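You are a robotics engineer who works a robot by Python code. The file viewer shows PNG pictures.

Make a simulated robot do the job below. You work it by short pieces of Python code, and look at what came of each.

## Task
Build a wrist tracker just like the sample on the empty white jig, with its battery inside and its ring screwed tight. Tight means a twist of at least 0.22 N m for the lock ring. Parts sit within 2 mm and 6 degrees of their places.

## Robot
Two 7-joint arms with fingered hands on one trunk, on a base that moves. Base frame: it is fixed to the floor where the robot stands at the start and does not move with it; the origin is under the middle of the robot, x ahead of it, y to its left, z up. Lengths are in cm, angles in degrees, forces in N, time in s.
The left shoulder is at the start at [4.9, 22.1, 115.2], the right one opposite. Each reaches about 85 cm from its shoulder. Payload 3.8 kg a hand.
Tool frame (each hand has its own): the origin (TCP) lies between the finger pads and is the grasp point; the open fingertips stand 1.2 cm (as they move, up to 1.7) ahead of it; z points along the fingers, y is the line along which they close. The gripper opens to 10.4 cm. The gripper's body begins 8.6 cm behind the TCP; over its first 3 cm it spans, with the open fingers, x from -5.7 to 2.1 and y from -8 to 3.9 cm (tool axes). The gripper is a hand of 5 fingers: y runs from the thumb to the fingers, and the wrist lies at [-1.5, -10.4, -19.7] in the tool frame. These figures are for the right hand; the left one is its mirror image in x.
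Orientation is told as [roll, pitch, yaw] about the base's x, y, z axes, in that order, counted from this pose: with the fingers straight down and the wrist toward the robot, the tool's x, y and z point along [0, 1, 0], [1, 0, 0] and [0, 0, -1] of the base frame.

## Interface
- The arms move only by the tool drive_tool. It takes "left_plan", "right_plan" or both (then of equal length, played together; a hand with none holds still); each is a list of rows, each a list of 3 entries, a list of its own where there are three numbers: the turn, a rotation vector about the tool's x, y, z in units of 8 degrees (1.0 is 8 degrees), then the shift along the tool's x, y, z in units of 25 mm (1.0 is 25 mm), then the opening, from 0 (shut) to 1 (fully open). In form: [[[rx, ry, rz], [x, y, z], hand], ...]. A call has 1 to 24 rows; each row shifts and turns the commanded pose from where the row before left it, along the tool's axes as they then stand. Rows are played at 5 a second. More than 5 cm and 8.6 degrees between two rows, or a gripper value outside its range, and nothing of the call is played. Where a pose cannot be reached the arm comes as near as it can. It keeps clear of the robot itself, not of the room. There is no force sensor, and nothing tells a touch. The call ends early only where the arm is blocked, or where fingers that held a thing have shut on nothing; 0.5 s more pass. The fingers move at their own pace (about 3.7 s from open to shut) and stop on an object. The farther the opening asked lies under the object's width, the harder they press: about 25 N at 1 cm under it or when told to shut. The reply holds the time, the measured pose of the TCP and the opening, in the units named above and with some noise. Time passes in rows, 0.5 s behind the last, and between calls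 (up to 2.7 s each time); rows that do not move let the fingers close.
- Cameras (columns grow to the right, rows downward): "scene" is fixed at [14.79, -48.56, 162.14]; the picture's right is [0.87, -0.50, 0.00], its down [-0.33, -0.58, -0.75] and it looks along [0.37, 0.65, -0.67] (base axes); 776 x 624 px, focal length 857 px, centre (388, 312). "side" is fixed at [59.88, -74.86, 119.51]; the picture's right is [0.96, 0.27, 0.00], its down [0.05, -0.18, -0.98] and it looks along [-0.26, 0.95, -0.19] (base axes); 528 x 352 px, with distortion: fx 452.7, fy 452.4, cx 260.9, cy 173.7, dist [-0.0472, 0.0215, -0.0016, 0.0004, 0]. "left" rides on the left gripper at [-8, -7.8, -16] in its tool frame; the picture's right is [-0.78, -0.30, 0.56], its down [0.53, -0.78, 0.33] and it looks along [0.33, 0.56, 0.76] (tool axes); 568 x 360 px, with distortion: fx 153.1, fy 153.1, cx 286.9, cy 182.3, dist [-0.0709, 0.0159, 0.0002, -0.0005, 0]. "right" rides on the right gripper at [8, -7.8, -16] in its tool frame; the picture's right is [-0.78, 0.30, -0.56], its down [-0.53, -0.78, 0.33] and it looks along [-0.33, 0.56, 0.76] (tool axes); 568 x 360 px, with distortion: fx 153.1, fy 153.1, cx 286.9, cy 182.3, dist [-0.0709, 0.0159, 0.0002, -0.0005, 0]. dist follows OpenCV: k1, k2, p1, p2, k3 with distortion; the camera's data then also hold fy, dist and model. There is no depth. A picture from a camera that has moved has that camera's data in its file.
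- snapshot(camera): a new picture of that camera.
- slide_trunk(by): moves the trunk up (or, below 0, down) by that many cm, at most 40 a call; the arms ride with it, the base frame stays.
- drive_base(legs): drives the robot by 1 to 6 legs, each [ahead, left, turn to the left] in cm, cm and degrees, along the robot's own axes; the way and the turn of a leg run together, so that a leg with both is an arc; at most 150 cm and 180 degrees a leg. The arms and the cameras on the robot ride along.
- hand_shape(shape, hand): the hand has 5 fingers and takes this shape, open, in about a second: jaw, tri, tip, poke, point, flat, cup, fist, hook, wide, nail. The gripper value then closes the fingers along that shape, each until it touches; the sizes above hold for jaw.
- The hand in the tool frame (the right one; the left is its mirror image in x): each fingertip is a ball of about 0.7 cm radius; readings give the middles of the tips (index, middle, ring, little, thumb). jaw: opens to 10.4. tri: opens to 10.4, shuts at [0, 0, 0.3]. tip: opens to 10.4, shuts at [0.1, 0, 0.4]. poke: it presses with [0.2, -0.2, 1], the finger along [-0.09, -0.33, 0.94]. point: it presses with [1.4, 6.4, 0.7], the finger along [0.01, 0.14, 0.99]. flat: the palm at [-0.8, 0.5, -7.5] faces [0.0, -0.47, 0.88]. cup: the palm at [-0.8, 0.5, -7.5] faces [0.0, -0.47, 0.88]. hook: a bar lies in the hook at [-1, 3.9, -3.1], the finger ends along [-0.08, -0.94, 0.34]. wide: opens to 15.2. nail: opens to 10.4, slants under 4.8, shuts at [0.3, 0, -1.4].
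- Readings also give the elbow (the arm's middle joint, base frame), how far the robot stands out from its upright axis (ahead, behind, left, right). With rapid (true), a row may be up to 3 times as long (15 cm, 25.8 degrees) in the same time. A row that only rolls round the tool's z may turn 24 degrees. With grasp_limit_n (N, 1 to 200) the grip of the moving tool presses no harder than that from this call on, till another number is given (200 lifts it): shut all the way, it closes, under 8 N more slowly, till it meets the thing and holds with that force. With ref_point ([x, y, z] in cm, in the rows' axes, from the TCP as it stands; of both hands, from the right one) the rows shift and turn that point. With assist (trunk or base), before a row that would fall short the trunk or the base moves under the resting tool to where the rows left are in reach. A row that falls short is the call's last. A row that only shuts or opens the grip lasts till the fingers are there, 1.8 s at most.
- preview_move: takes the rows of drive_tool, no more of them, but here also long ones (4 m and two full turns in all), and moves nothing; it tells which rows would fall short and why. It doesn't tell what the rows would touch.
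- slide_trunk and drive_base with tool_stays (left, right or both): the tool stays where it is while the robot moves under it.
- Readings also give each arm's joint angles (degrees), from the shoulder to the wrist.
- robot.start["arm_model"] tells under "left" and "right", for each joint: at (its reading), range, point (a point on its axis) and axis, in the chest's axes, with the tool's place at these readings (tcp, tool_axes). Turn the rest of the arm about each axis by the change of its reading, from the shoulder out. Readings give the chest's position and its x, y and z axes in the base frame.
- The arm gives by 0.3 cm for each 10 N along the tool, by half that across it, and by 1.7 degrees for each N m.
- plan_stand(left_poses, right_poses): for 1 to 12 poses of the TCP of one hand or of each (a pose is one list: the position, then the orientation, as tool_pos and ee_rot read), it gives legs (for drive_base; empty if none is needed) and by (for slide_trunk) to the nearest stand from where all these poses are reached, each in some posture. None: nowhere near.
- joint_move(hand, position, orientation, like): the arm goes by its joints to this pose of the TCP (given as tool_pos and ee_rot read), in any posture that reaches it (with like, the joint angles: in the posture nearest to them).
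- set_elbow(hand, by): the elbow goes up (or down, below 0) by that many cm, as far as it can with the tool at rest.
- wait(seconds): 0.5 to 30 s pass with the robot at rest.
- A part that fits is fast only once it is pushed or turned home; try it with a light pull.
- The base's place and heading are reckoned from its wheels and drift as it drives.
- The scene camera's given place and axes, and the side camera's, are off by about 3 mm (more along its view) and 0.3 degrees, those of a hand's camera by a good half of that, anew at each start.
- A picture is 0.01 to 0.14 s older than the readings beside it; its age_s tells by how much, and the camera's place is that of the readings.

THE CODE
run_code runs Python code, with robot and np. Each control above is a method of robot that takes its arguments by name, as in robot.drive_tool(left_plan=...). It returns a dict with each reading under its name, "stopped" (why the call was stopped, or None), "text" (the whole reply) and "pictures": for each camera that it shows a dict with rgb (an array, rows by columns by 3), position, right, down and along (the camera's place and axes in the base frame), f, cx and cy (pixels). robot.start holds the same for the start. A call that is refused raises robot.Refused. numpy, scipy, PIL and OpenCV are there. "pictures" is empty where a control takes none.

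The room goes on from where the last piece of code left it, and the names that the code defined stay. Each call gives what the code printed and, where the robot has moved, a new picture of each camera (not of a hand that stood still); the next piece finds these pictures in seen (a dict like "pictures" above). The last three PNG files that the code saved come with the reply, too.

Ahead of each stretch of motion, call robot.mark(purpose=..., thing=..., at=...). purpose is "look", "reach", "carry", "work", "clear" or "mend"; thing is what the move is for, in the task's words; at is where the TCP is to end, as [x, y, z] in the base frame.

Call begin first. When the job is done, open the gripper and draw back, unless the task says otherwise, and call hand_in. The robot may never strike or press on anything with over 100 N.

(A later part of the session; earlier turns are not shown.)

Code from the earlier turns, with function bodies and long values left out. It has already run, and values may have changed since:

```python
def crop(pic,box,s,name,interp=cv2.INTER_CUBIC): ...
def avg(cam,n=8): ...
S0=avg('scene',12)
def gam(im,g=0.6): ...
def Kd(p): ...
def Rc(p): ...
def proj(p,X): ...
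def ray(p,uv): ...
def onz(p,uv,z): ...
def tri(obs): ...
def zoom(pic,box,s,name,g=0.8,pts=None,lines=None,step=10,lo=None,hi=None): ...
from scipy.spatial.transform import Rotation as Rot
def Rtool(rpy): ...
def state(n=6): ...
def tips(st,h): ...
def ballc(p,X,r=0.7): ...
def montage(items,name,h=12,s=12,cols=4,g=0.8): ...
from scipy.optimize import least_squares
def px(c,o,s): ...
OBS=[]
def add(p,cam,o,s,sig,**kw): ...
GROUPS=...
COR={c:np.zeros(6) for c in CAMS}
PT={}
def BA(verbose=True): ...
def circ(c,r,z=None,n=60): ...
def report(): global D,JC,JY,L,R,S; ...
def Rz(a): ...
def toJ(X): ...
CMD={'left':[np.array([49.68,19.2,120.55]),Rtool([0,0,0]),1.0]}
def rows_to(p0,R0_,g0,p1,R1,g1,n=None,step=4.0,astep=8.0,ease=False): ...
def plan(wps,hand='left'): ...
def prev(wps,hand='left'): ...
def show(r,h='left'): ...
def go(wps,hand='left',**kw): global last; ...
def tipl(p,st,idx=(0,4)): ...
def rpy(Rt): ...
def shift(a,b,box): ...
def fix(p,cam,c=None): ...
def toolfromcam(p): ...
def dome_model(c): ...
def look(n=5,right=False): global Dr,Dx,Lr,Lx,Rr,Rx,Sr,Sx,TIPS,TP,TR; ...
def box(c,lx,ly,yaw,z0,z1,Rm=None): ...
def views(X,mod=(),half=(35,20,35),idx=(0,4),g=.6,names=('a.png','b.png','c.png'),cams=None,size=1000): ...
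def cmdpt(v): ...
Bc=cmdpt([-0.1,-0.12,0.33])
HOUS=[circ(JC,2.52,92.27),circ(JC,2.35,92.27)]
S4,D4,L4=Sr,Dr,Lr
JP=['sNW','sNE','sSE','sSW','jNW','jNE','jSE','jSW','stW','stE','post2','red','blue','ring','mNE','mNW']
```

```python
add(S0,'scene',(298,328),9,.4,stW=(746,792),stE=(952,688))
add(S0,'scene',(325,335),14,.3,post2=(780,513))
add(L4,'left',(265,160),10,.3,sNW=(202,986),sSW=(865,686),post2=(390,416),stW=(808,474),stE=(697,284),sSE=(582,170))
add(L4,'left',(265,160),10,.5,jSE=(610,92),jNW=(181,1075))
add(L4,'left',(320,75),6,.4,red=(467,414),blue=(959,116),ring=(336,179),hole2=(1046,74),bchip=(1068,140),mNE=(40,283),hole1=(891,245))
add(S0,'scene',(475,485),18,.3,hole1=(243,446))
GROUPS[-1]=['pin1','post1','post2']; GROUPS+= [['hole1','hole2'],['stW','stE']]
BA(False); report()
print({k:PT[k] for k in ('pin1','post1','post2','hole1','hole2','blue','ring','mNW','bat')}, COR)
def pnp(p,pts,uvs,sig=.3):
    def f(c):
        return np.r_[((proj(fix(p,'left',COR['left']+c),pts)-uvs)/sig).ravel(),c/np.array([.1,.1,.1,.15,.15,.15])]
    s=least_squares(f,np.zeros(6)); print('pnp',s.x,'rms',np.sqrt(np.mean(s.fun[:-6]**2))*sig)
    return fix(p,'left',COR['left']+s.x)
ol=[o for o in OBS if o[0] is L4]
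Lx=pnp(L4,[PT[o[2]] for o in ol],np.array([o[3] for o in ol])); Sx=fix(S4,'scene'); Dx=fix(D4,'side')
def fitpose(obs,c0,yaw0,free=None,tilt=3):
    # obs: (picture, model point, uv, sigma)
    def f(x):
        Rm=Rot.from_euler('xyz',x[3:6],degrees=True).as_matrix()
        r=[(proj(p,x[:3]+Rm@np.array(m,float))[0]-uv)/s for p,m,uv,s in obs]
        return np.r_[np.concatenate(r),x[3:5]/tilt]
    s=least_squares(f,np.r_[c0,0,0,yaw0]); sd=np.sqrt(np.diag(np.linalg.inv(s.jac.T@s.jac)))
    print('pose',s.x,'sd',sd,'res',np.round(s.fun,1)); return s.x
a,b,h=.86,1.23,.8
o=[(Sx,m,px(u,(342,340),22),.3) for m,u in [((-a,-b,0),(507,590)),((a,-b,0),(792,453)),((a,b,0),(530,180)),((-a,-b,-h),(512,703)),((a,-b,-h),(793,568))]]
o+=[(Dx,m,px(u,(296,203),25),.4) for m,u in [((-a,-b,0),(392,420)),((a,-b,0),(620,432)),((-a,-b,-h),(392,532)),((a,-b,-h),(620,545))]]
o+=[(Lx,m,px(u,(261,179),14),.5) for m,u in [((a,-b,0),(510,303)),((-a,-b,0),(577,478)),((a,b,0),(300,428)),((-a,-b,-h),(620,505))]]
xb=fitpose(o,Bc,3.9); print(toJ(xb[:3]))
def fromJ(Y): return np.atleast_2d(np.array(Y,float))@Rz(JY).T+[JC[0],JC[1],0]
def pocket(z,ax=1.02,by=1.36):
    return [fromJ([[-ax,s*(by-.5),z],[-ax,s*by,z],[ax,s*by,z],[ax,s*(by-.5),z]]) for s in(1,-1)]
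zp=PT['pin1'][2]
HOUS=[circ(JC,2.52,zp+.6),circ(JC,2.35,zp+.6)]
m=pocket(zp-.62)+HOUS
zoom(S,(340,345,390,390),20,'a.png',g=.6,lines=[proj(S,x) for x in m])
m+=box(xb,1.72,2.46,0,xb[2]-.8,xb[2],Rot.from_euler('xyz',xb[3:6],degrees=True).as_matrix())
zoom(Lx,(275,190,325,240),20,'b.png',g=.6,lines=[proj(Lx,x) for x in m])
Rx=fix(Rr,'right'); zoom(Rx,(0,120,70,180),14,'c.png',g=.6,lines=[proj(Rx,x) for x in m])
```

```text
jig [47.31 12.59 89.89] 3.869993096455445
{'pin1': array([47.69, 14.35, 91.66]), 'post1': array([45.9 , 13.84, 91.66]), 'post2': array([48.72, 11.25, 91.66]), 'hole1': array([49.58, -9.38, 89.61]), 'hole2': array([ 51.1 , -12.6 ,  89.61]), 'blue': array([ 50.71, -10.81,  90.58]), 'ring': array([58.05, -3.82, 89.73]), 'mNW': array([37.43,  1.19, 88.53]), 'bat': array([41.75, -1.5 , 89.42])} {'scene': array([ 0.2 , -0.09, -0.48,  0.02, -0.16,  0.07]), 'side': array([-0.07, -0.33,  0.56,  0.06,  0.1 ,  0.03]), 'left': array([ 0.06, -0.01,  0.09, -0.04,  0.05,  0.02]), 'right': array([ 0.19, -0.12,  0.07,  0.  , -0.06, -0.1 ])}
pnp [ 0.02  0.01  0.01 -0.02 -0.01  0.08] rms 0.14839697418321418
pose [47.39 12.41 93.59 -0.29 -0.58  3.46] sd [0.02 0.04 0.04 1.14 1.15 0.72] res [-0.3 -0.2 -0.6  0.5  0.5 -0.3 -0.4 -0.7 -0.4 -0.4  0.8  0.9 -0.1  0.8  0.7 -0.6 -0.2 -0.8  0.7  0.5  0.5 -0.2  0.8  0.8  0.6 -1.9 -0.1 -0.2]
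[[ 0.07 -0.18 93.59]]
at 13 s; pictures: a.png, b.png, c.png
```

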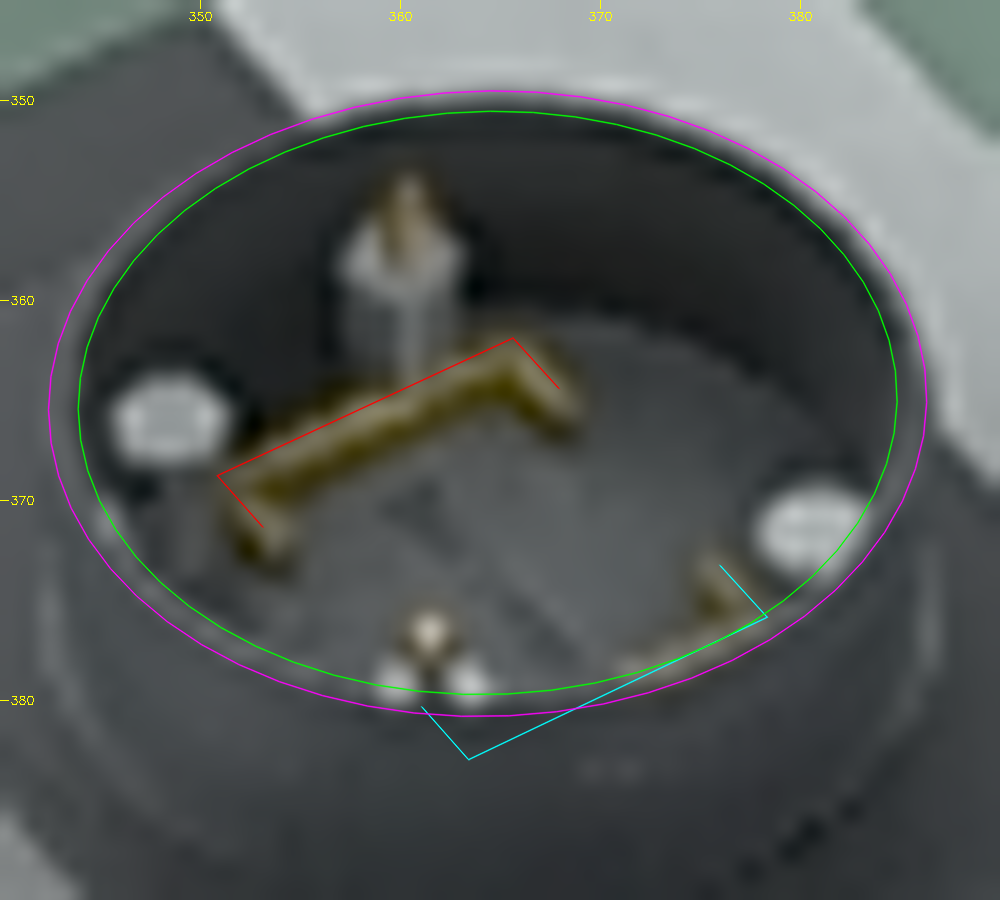

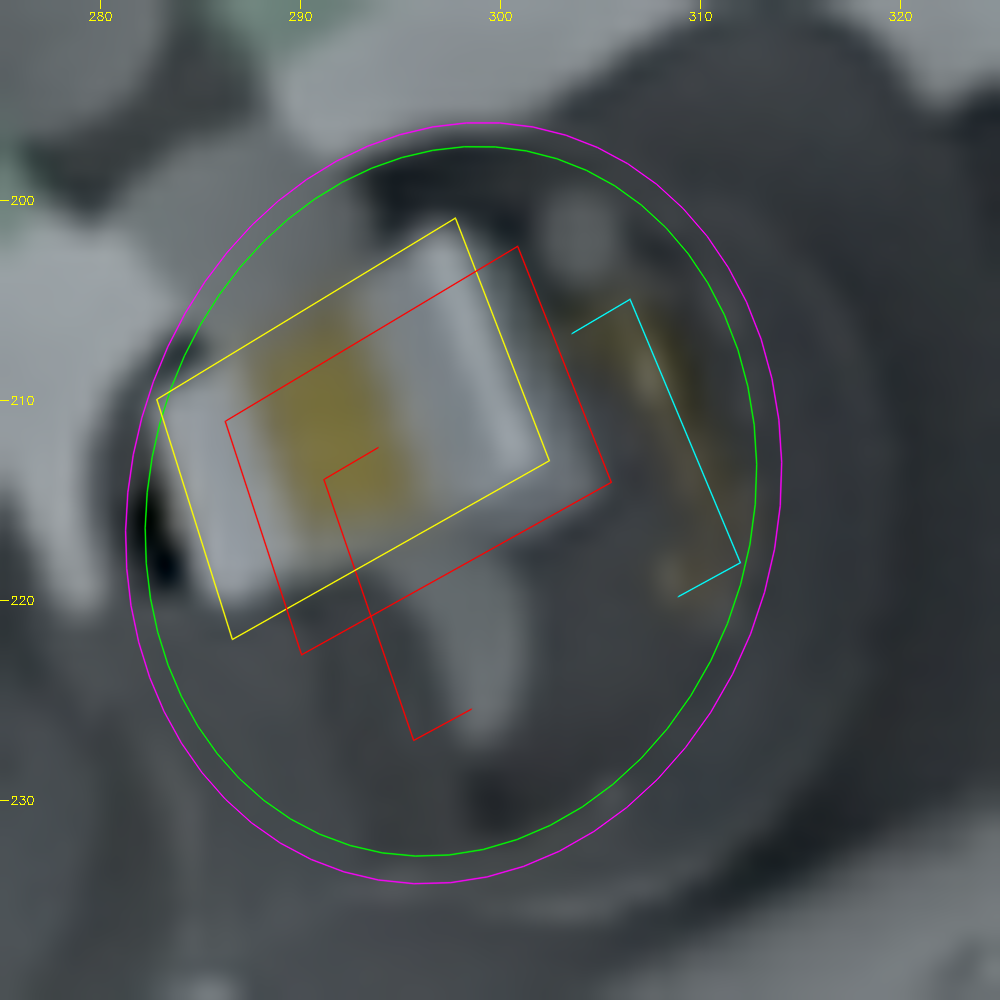

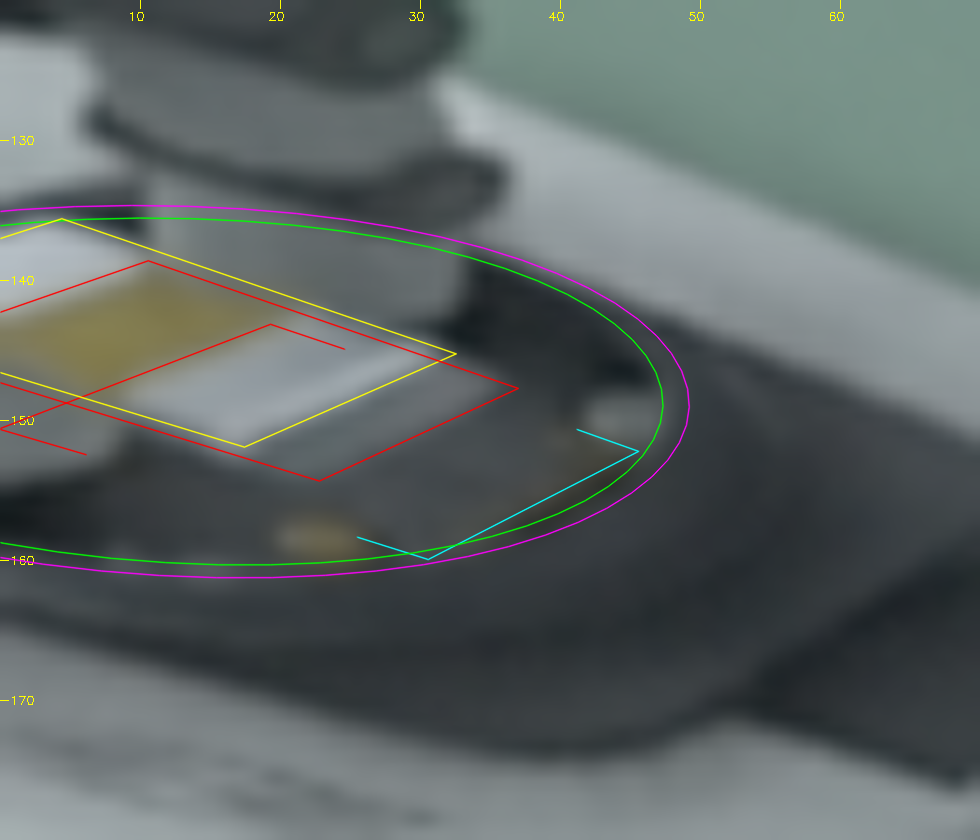

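```python
vb=(xb[:3]-CMD['left'][0])@CMD['left'][1]; print(vb)
r=go([dict(d=[-0.08,0.17,-0.4],yaw=4.2,n=2),dict(d=[0,0,-0.85],n=3),dict(n=1)])
look(right=True)
Bc=cmdpt(vb); print(Bc,toJ(Bc))
views(Bc-[0,0,.5],box(Bc,1.72,2.46,3.87,Bc[2]-.8,Bc[2])+HOUS[1:],idx=(),half=(25,20,25))
```

```text
[-0.21 -0.04  0.41]
t 14.1 stopped None pos [47.09, 12.65, 92.7] rot [0.2, -0.1, 4.0] w 1.5 
 tips [[-0.08, 1.16, 0.26], [0.78, -0.23, -5.9], [2.51, -0.52, -6.44], [3.76, -0.57, -6.98], [0.01, -1.55, 0.35]] 
 joints [67.3, 50.2, -63.7, 127.2, 40.2, -91.5, 70.3] chest [0.88, 0.06, 115.73] base [0.24, 0.07, -0.0]
 cmd [47.34 12.79 92.75] [0.  0.  4.2] err [-0.25 -0.14 -0.05] rows 6
tool(cam) [47.46 12.77 92.68] [0.29 0.01 3.93]
[47.32 12.58 92.34] [[ 0.   -0.01 92.34]]
a.png origin [340. 342.] scale 20
b.png origin [296. 207.] scale 25
c.png origin [270. 187.] scale 20
at 14 s; pictures: scene, left, side, a.png, b.png, c.png
```

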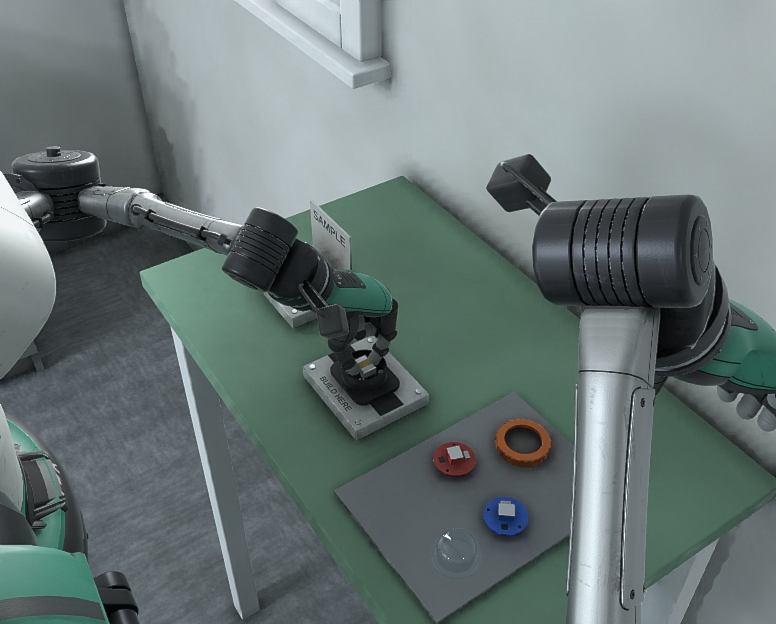

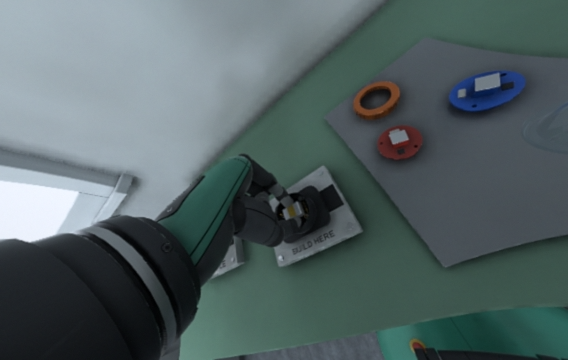

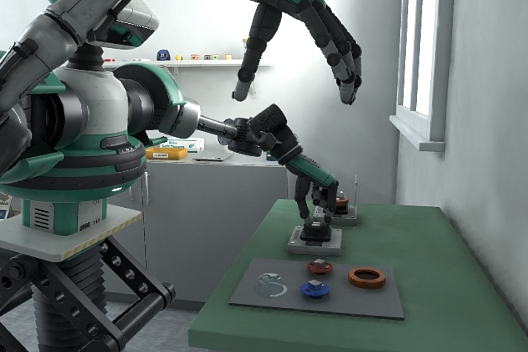

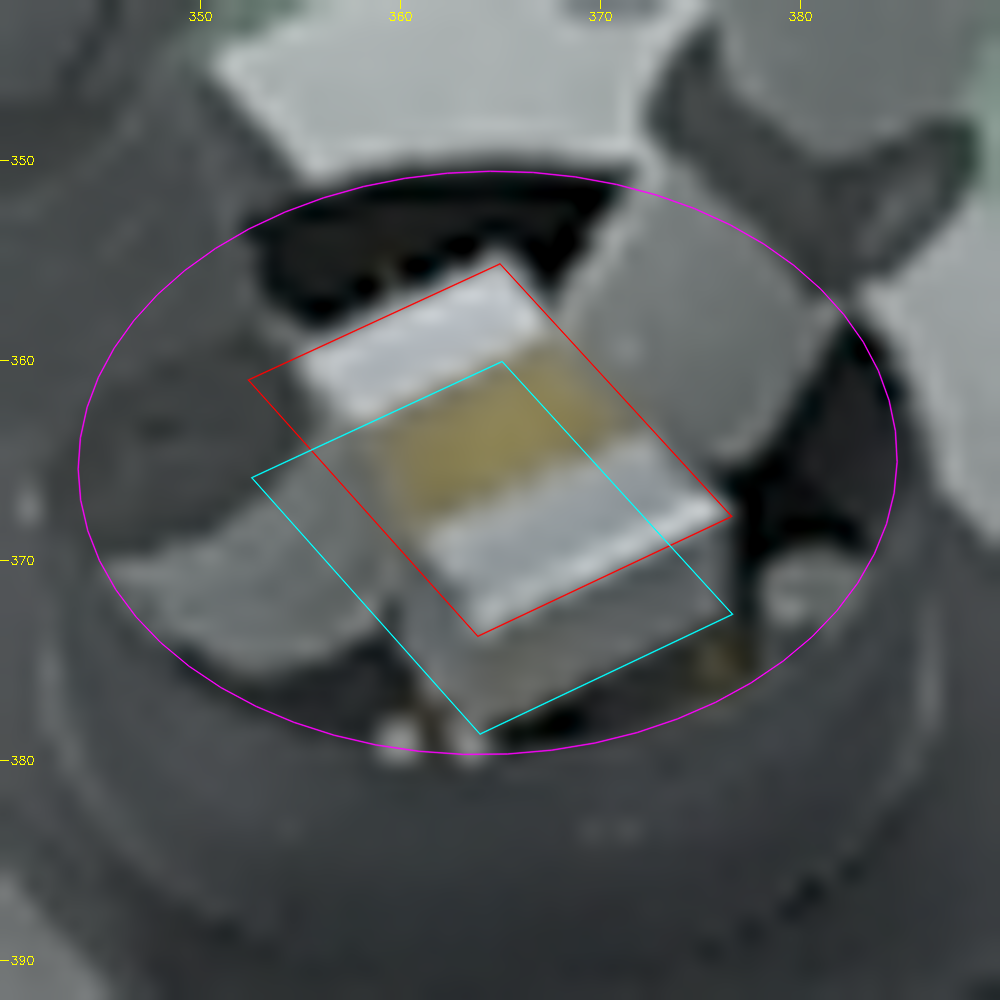

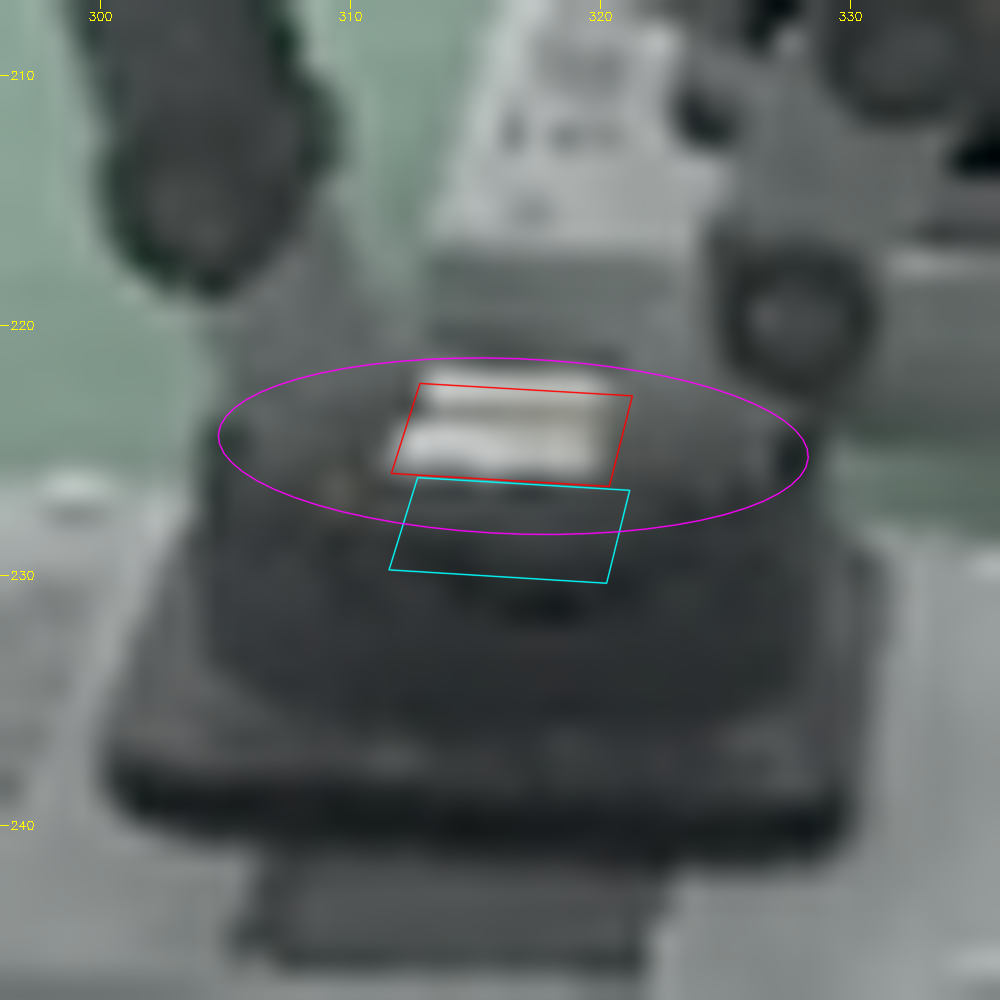

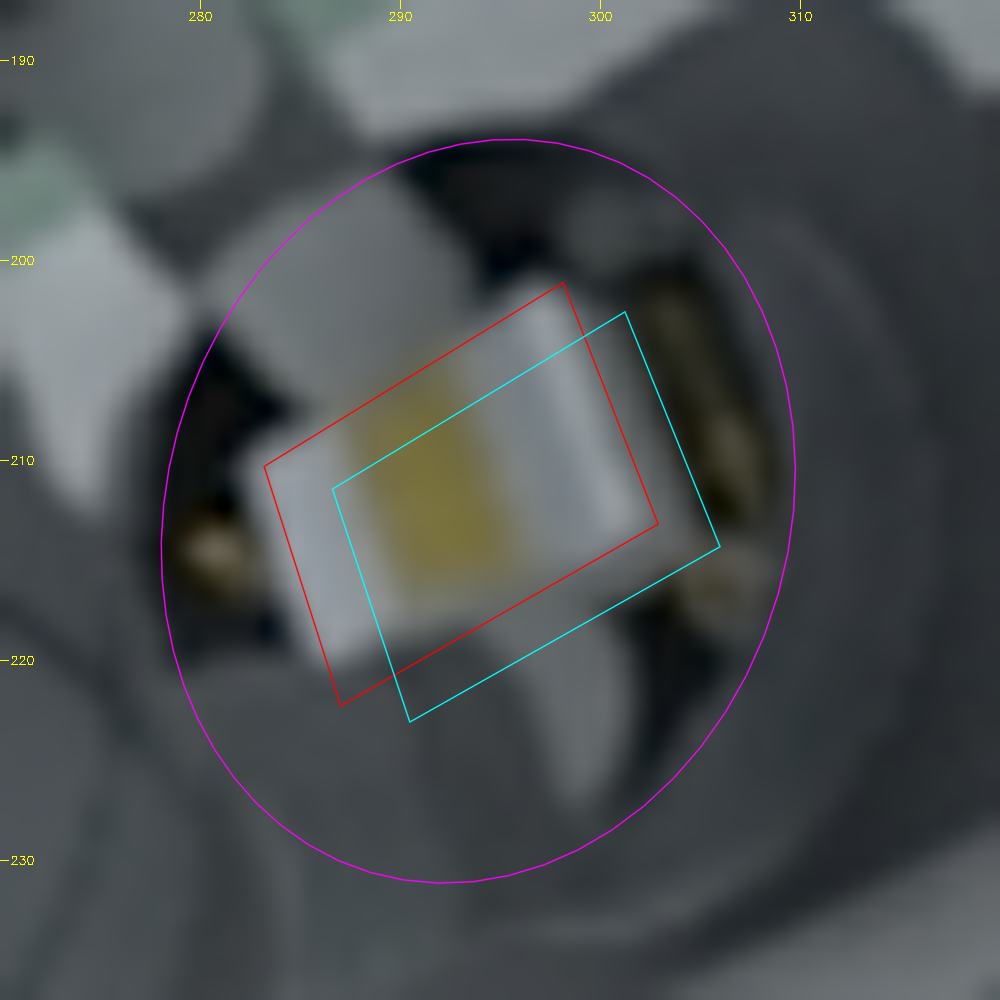

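```python
r=go([dict(d=[0.02,0,-0.1],n=1),dict(w=2.1,n=2)])
look(right=True)
zf=zp-1.02
Bs=np.r_[JC[:2],zf+.8]
views(Bs,box(Bs,1.72,2.46,3.87,zf,zf+.8)[:1],idx=(),half=(25,20,25))
```

```text
t 15.8 stopped None pos [47.28, 12.75, 92.52] rot [0.1, -0.2, 4.0] w 2.16 
 tips [[-0.06, 1.53, 0.28], [0.78, -0.23, -5.9], [2.51, -0.52, -6.44], [3.76, -0.57, -6.98], [-0.02, -1.77, 0.23]] 
 joints [67.2, 50.3, -63.7, 127.2, 40.0, -91.4, 70.3] chest [0.91, 0.06, 115.73] base [0.24, 0.07, -0.0]
 cmd [47.36 12.79 92.65] [0.  0.  4.2] err [-0.08 -0.04 -0.13] rows 3
tool(cam) [47.43 12.75 92.7 ] [ 0.24 -0.1   4.02]
a.png origin [340. 345.] scale 20
b.png origin [296. 209.] scale 25
c.png origin [271. 188.] scale 20
at 16 s; pictures: scene, left, side, a.png, b.png, c.png
```

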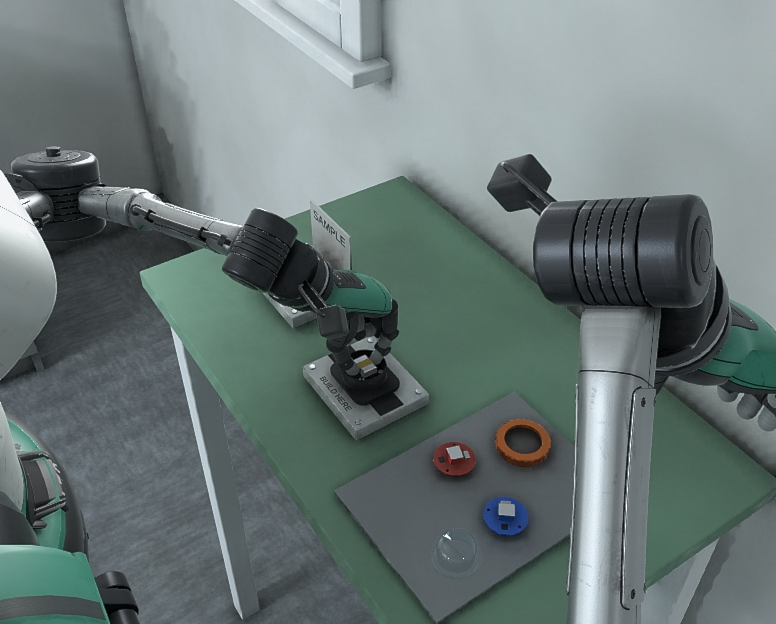

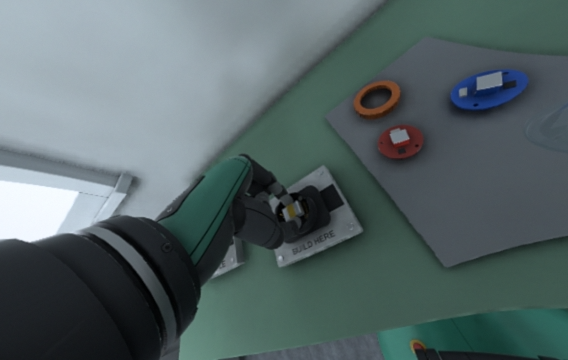

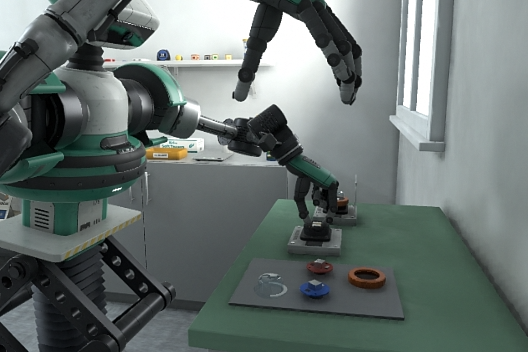

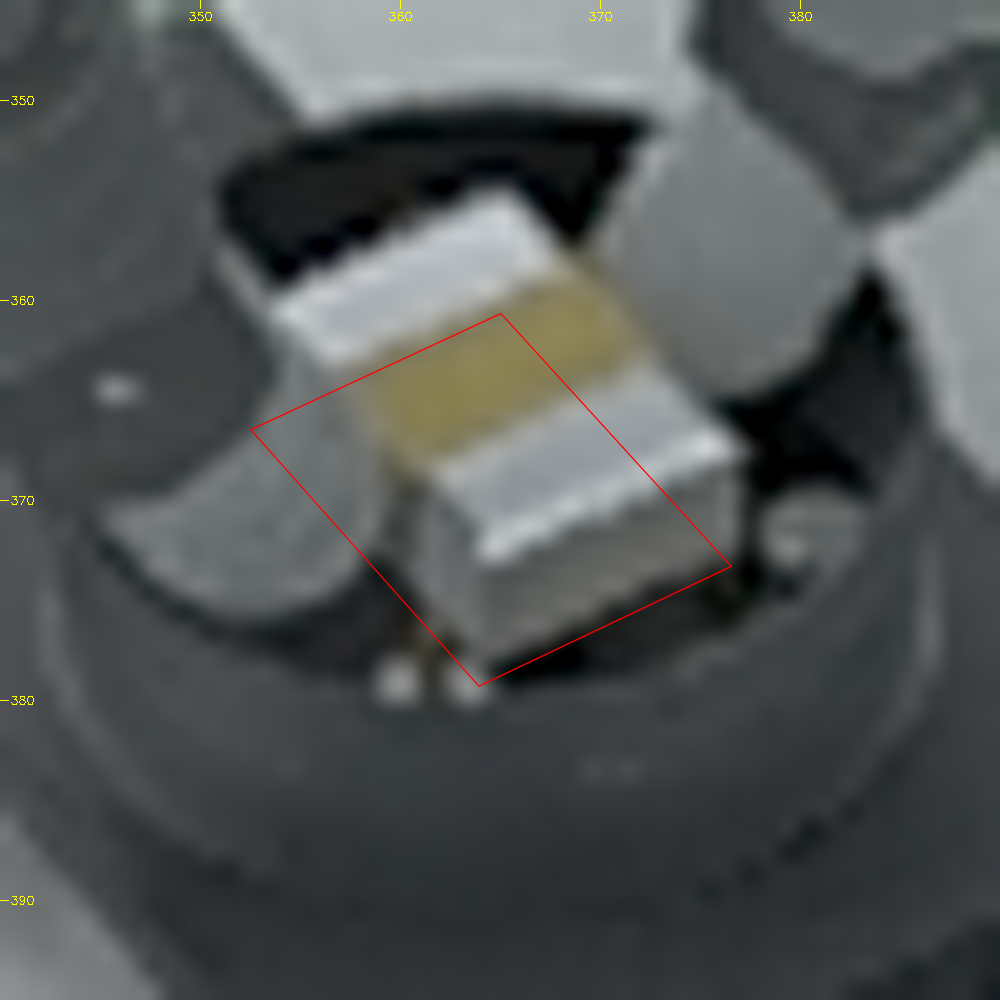

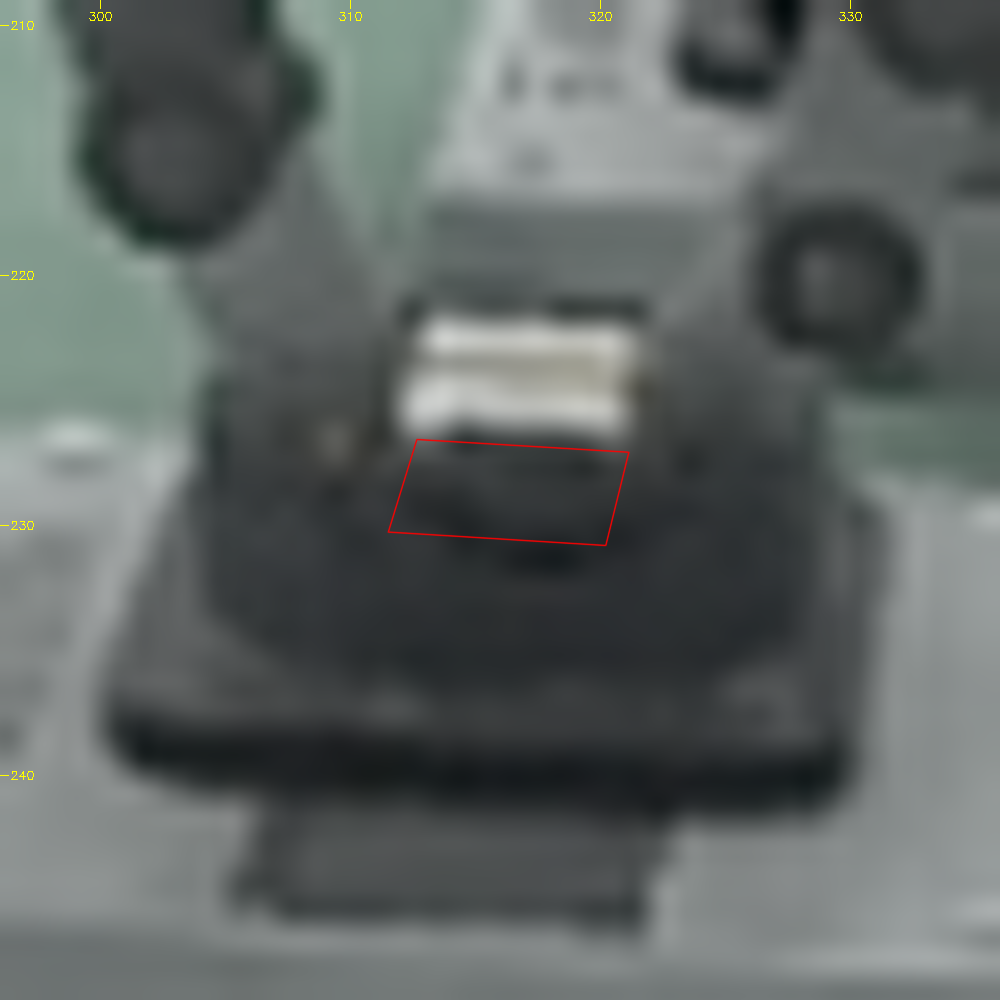

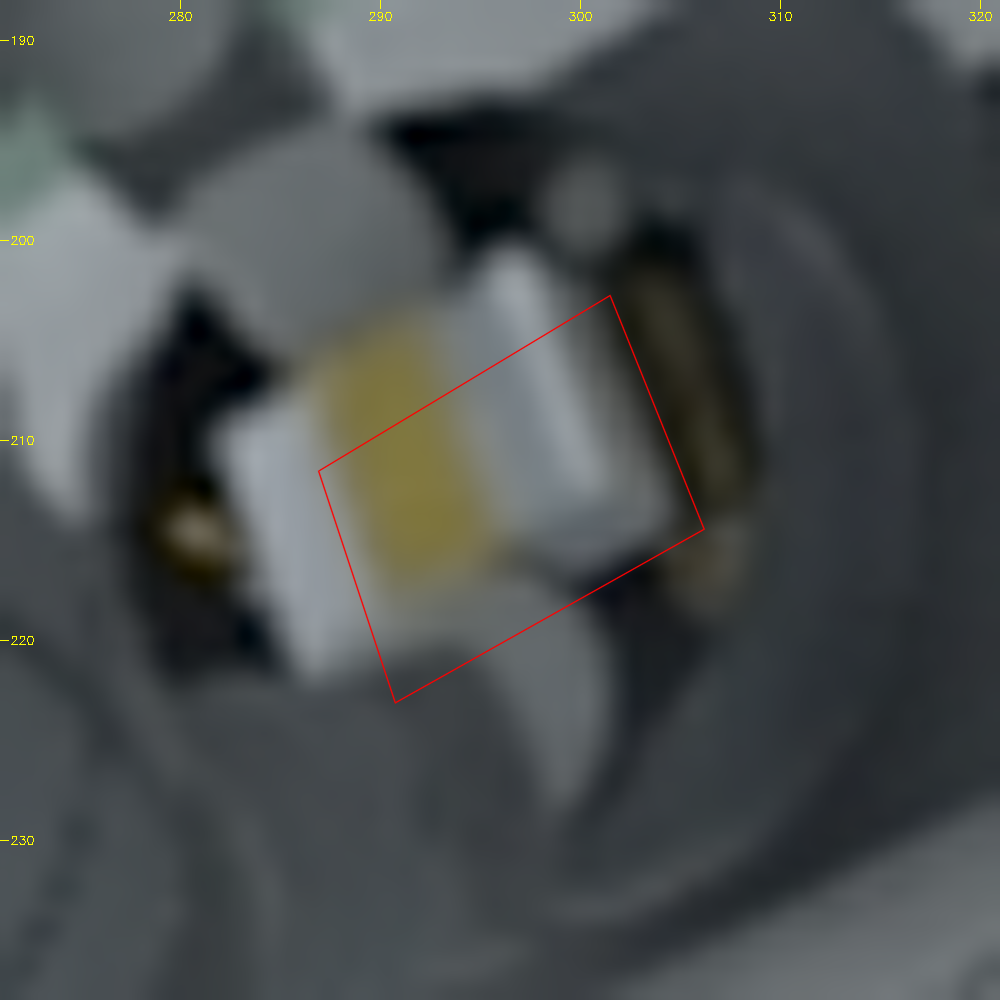

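```python
r=go([dict(d=[-0.03,0,0.15],w=2.6,n=1),dict(n=1)])
look(right=True)
views(Bs,box(Bs,1.72,2.46,3.87,zf,zf+.8)[:1],idx=(),half=(25,20,25))
```

```text
t 16.7 stopped None pos [47.27, 12.76, 92.78] rot [0.2, 0.0, 4.0] w 2.23 
 tips [[-0.07, 1.59, 0.34], [0.9, -0.43, -4.68], [2.49, -0.78, -5.48], [3.67, -0.73, -6.26], [0.0, -1.63, 0.27]] 
 joints [67.3, 50.3, -63.5, 127.2, 40.4, -91.6, 70.1] chest [0.88, 0.06, 115.73] base [0.24, 0.07, -0.0]
 cmd [47.33 12.79 92.8 ] [0.  0.  4.2] err [-0.06 -0.03 -0.02] rows 2
tool(cam) [47.42 12.74 92.85] [ 0.28 -0.02  3.87]
a.png origin [340. 345.] scale 20
b.png origin [296. 209.] scale 25
c.png origin [272. 188.] scale 20
at 17 s; pictures: scene, side, a.png, b.png, c.png
```

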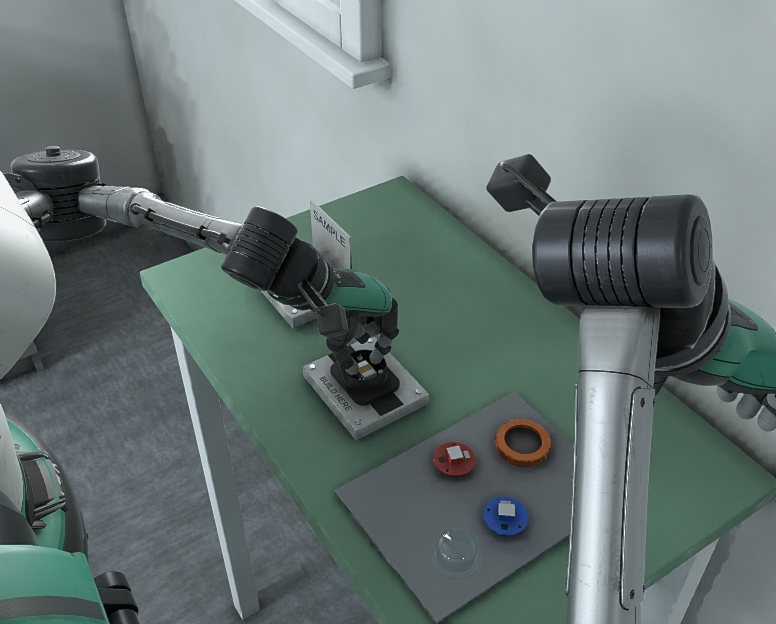

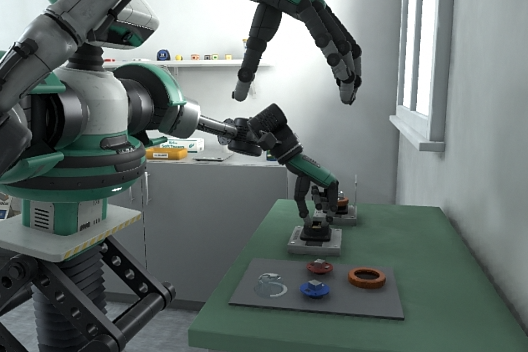

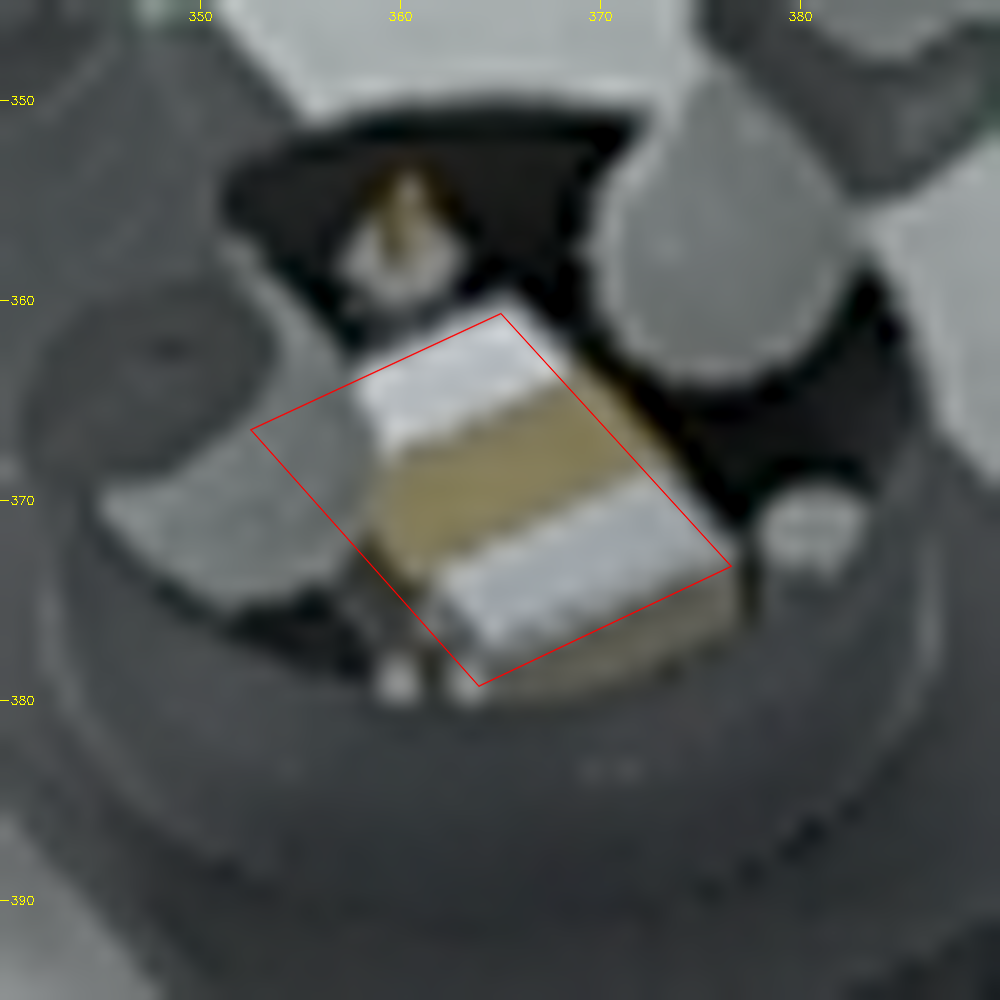

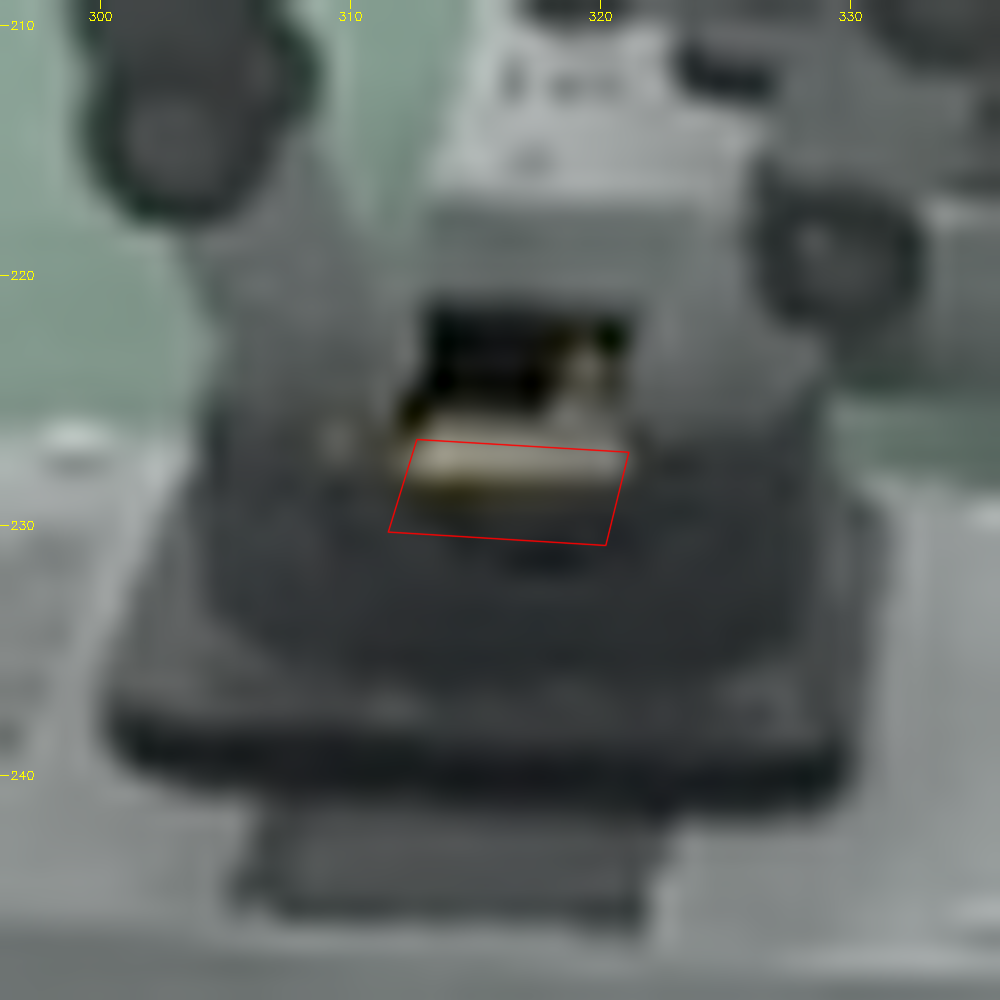

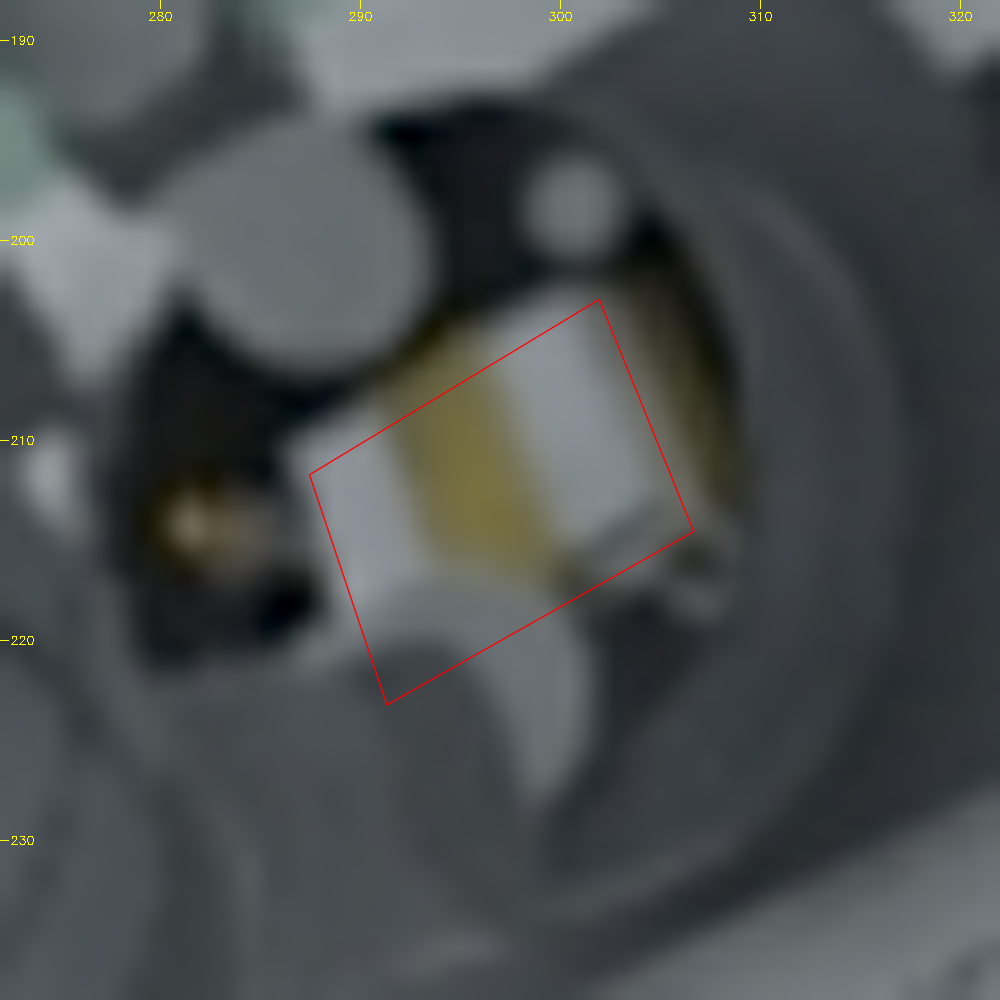

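```python
robot.mark(purpose='clear',thing='battery',at=[47.3,12.8,95.8])
r=go([dict(d=[0,0,1],n=1),dict(d=[0,0,2],n=1)])
look(8,right=True)
views(Bs,[],idx=(),half=(25,25,32),cams=(Sx,Lx,Rx))
```

```text
t 17.6 stopped None pos [47.25, 12.7, 95.74] rot [0.1, -0.1, 4.0] w 2.64 
 tips [[0.02, 2.19, 0.54], [0.9, -0.43, -4.68], [2.49, -0.78, -5.48], [3.67, -0.73, -6.26], [-0.03, -2.3, 0.36]] 
 joints [70.0, 49.5, -60.8, 127.6, 44.1, -95.0, 69.1] chest [0.88, 0.05, 115.73] base [0.24, 0.07, -0.0]
 cmd [47.33 12.79 95.8 ] [0.  0.  4.2] err [-0.08 -0.09 -0.06] rows 2
tool(cam) [47.3  12.81 95.78] [ 0.12 -0.06  4.  ]
a.png origin [340. 345.] scale 20
b.png origin [282. 191.] scale 20
c.png origin [ -9. 118.] scale 15
at 18 s; pictures: scene, left, side, a.png, b.png, c.png
```

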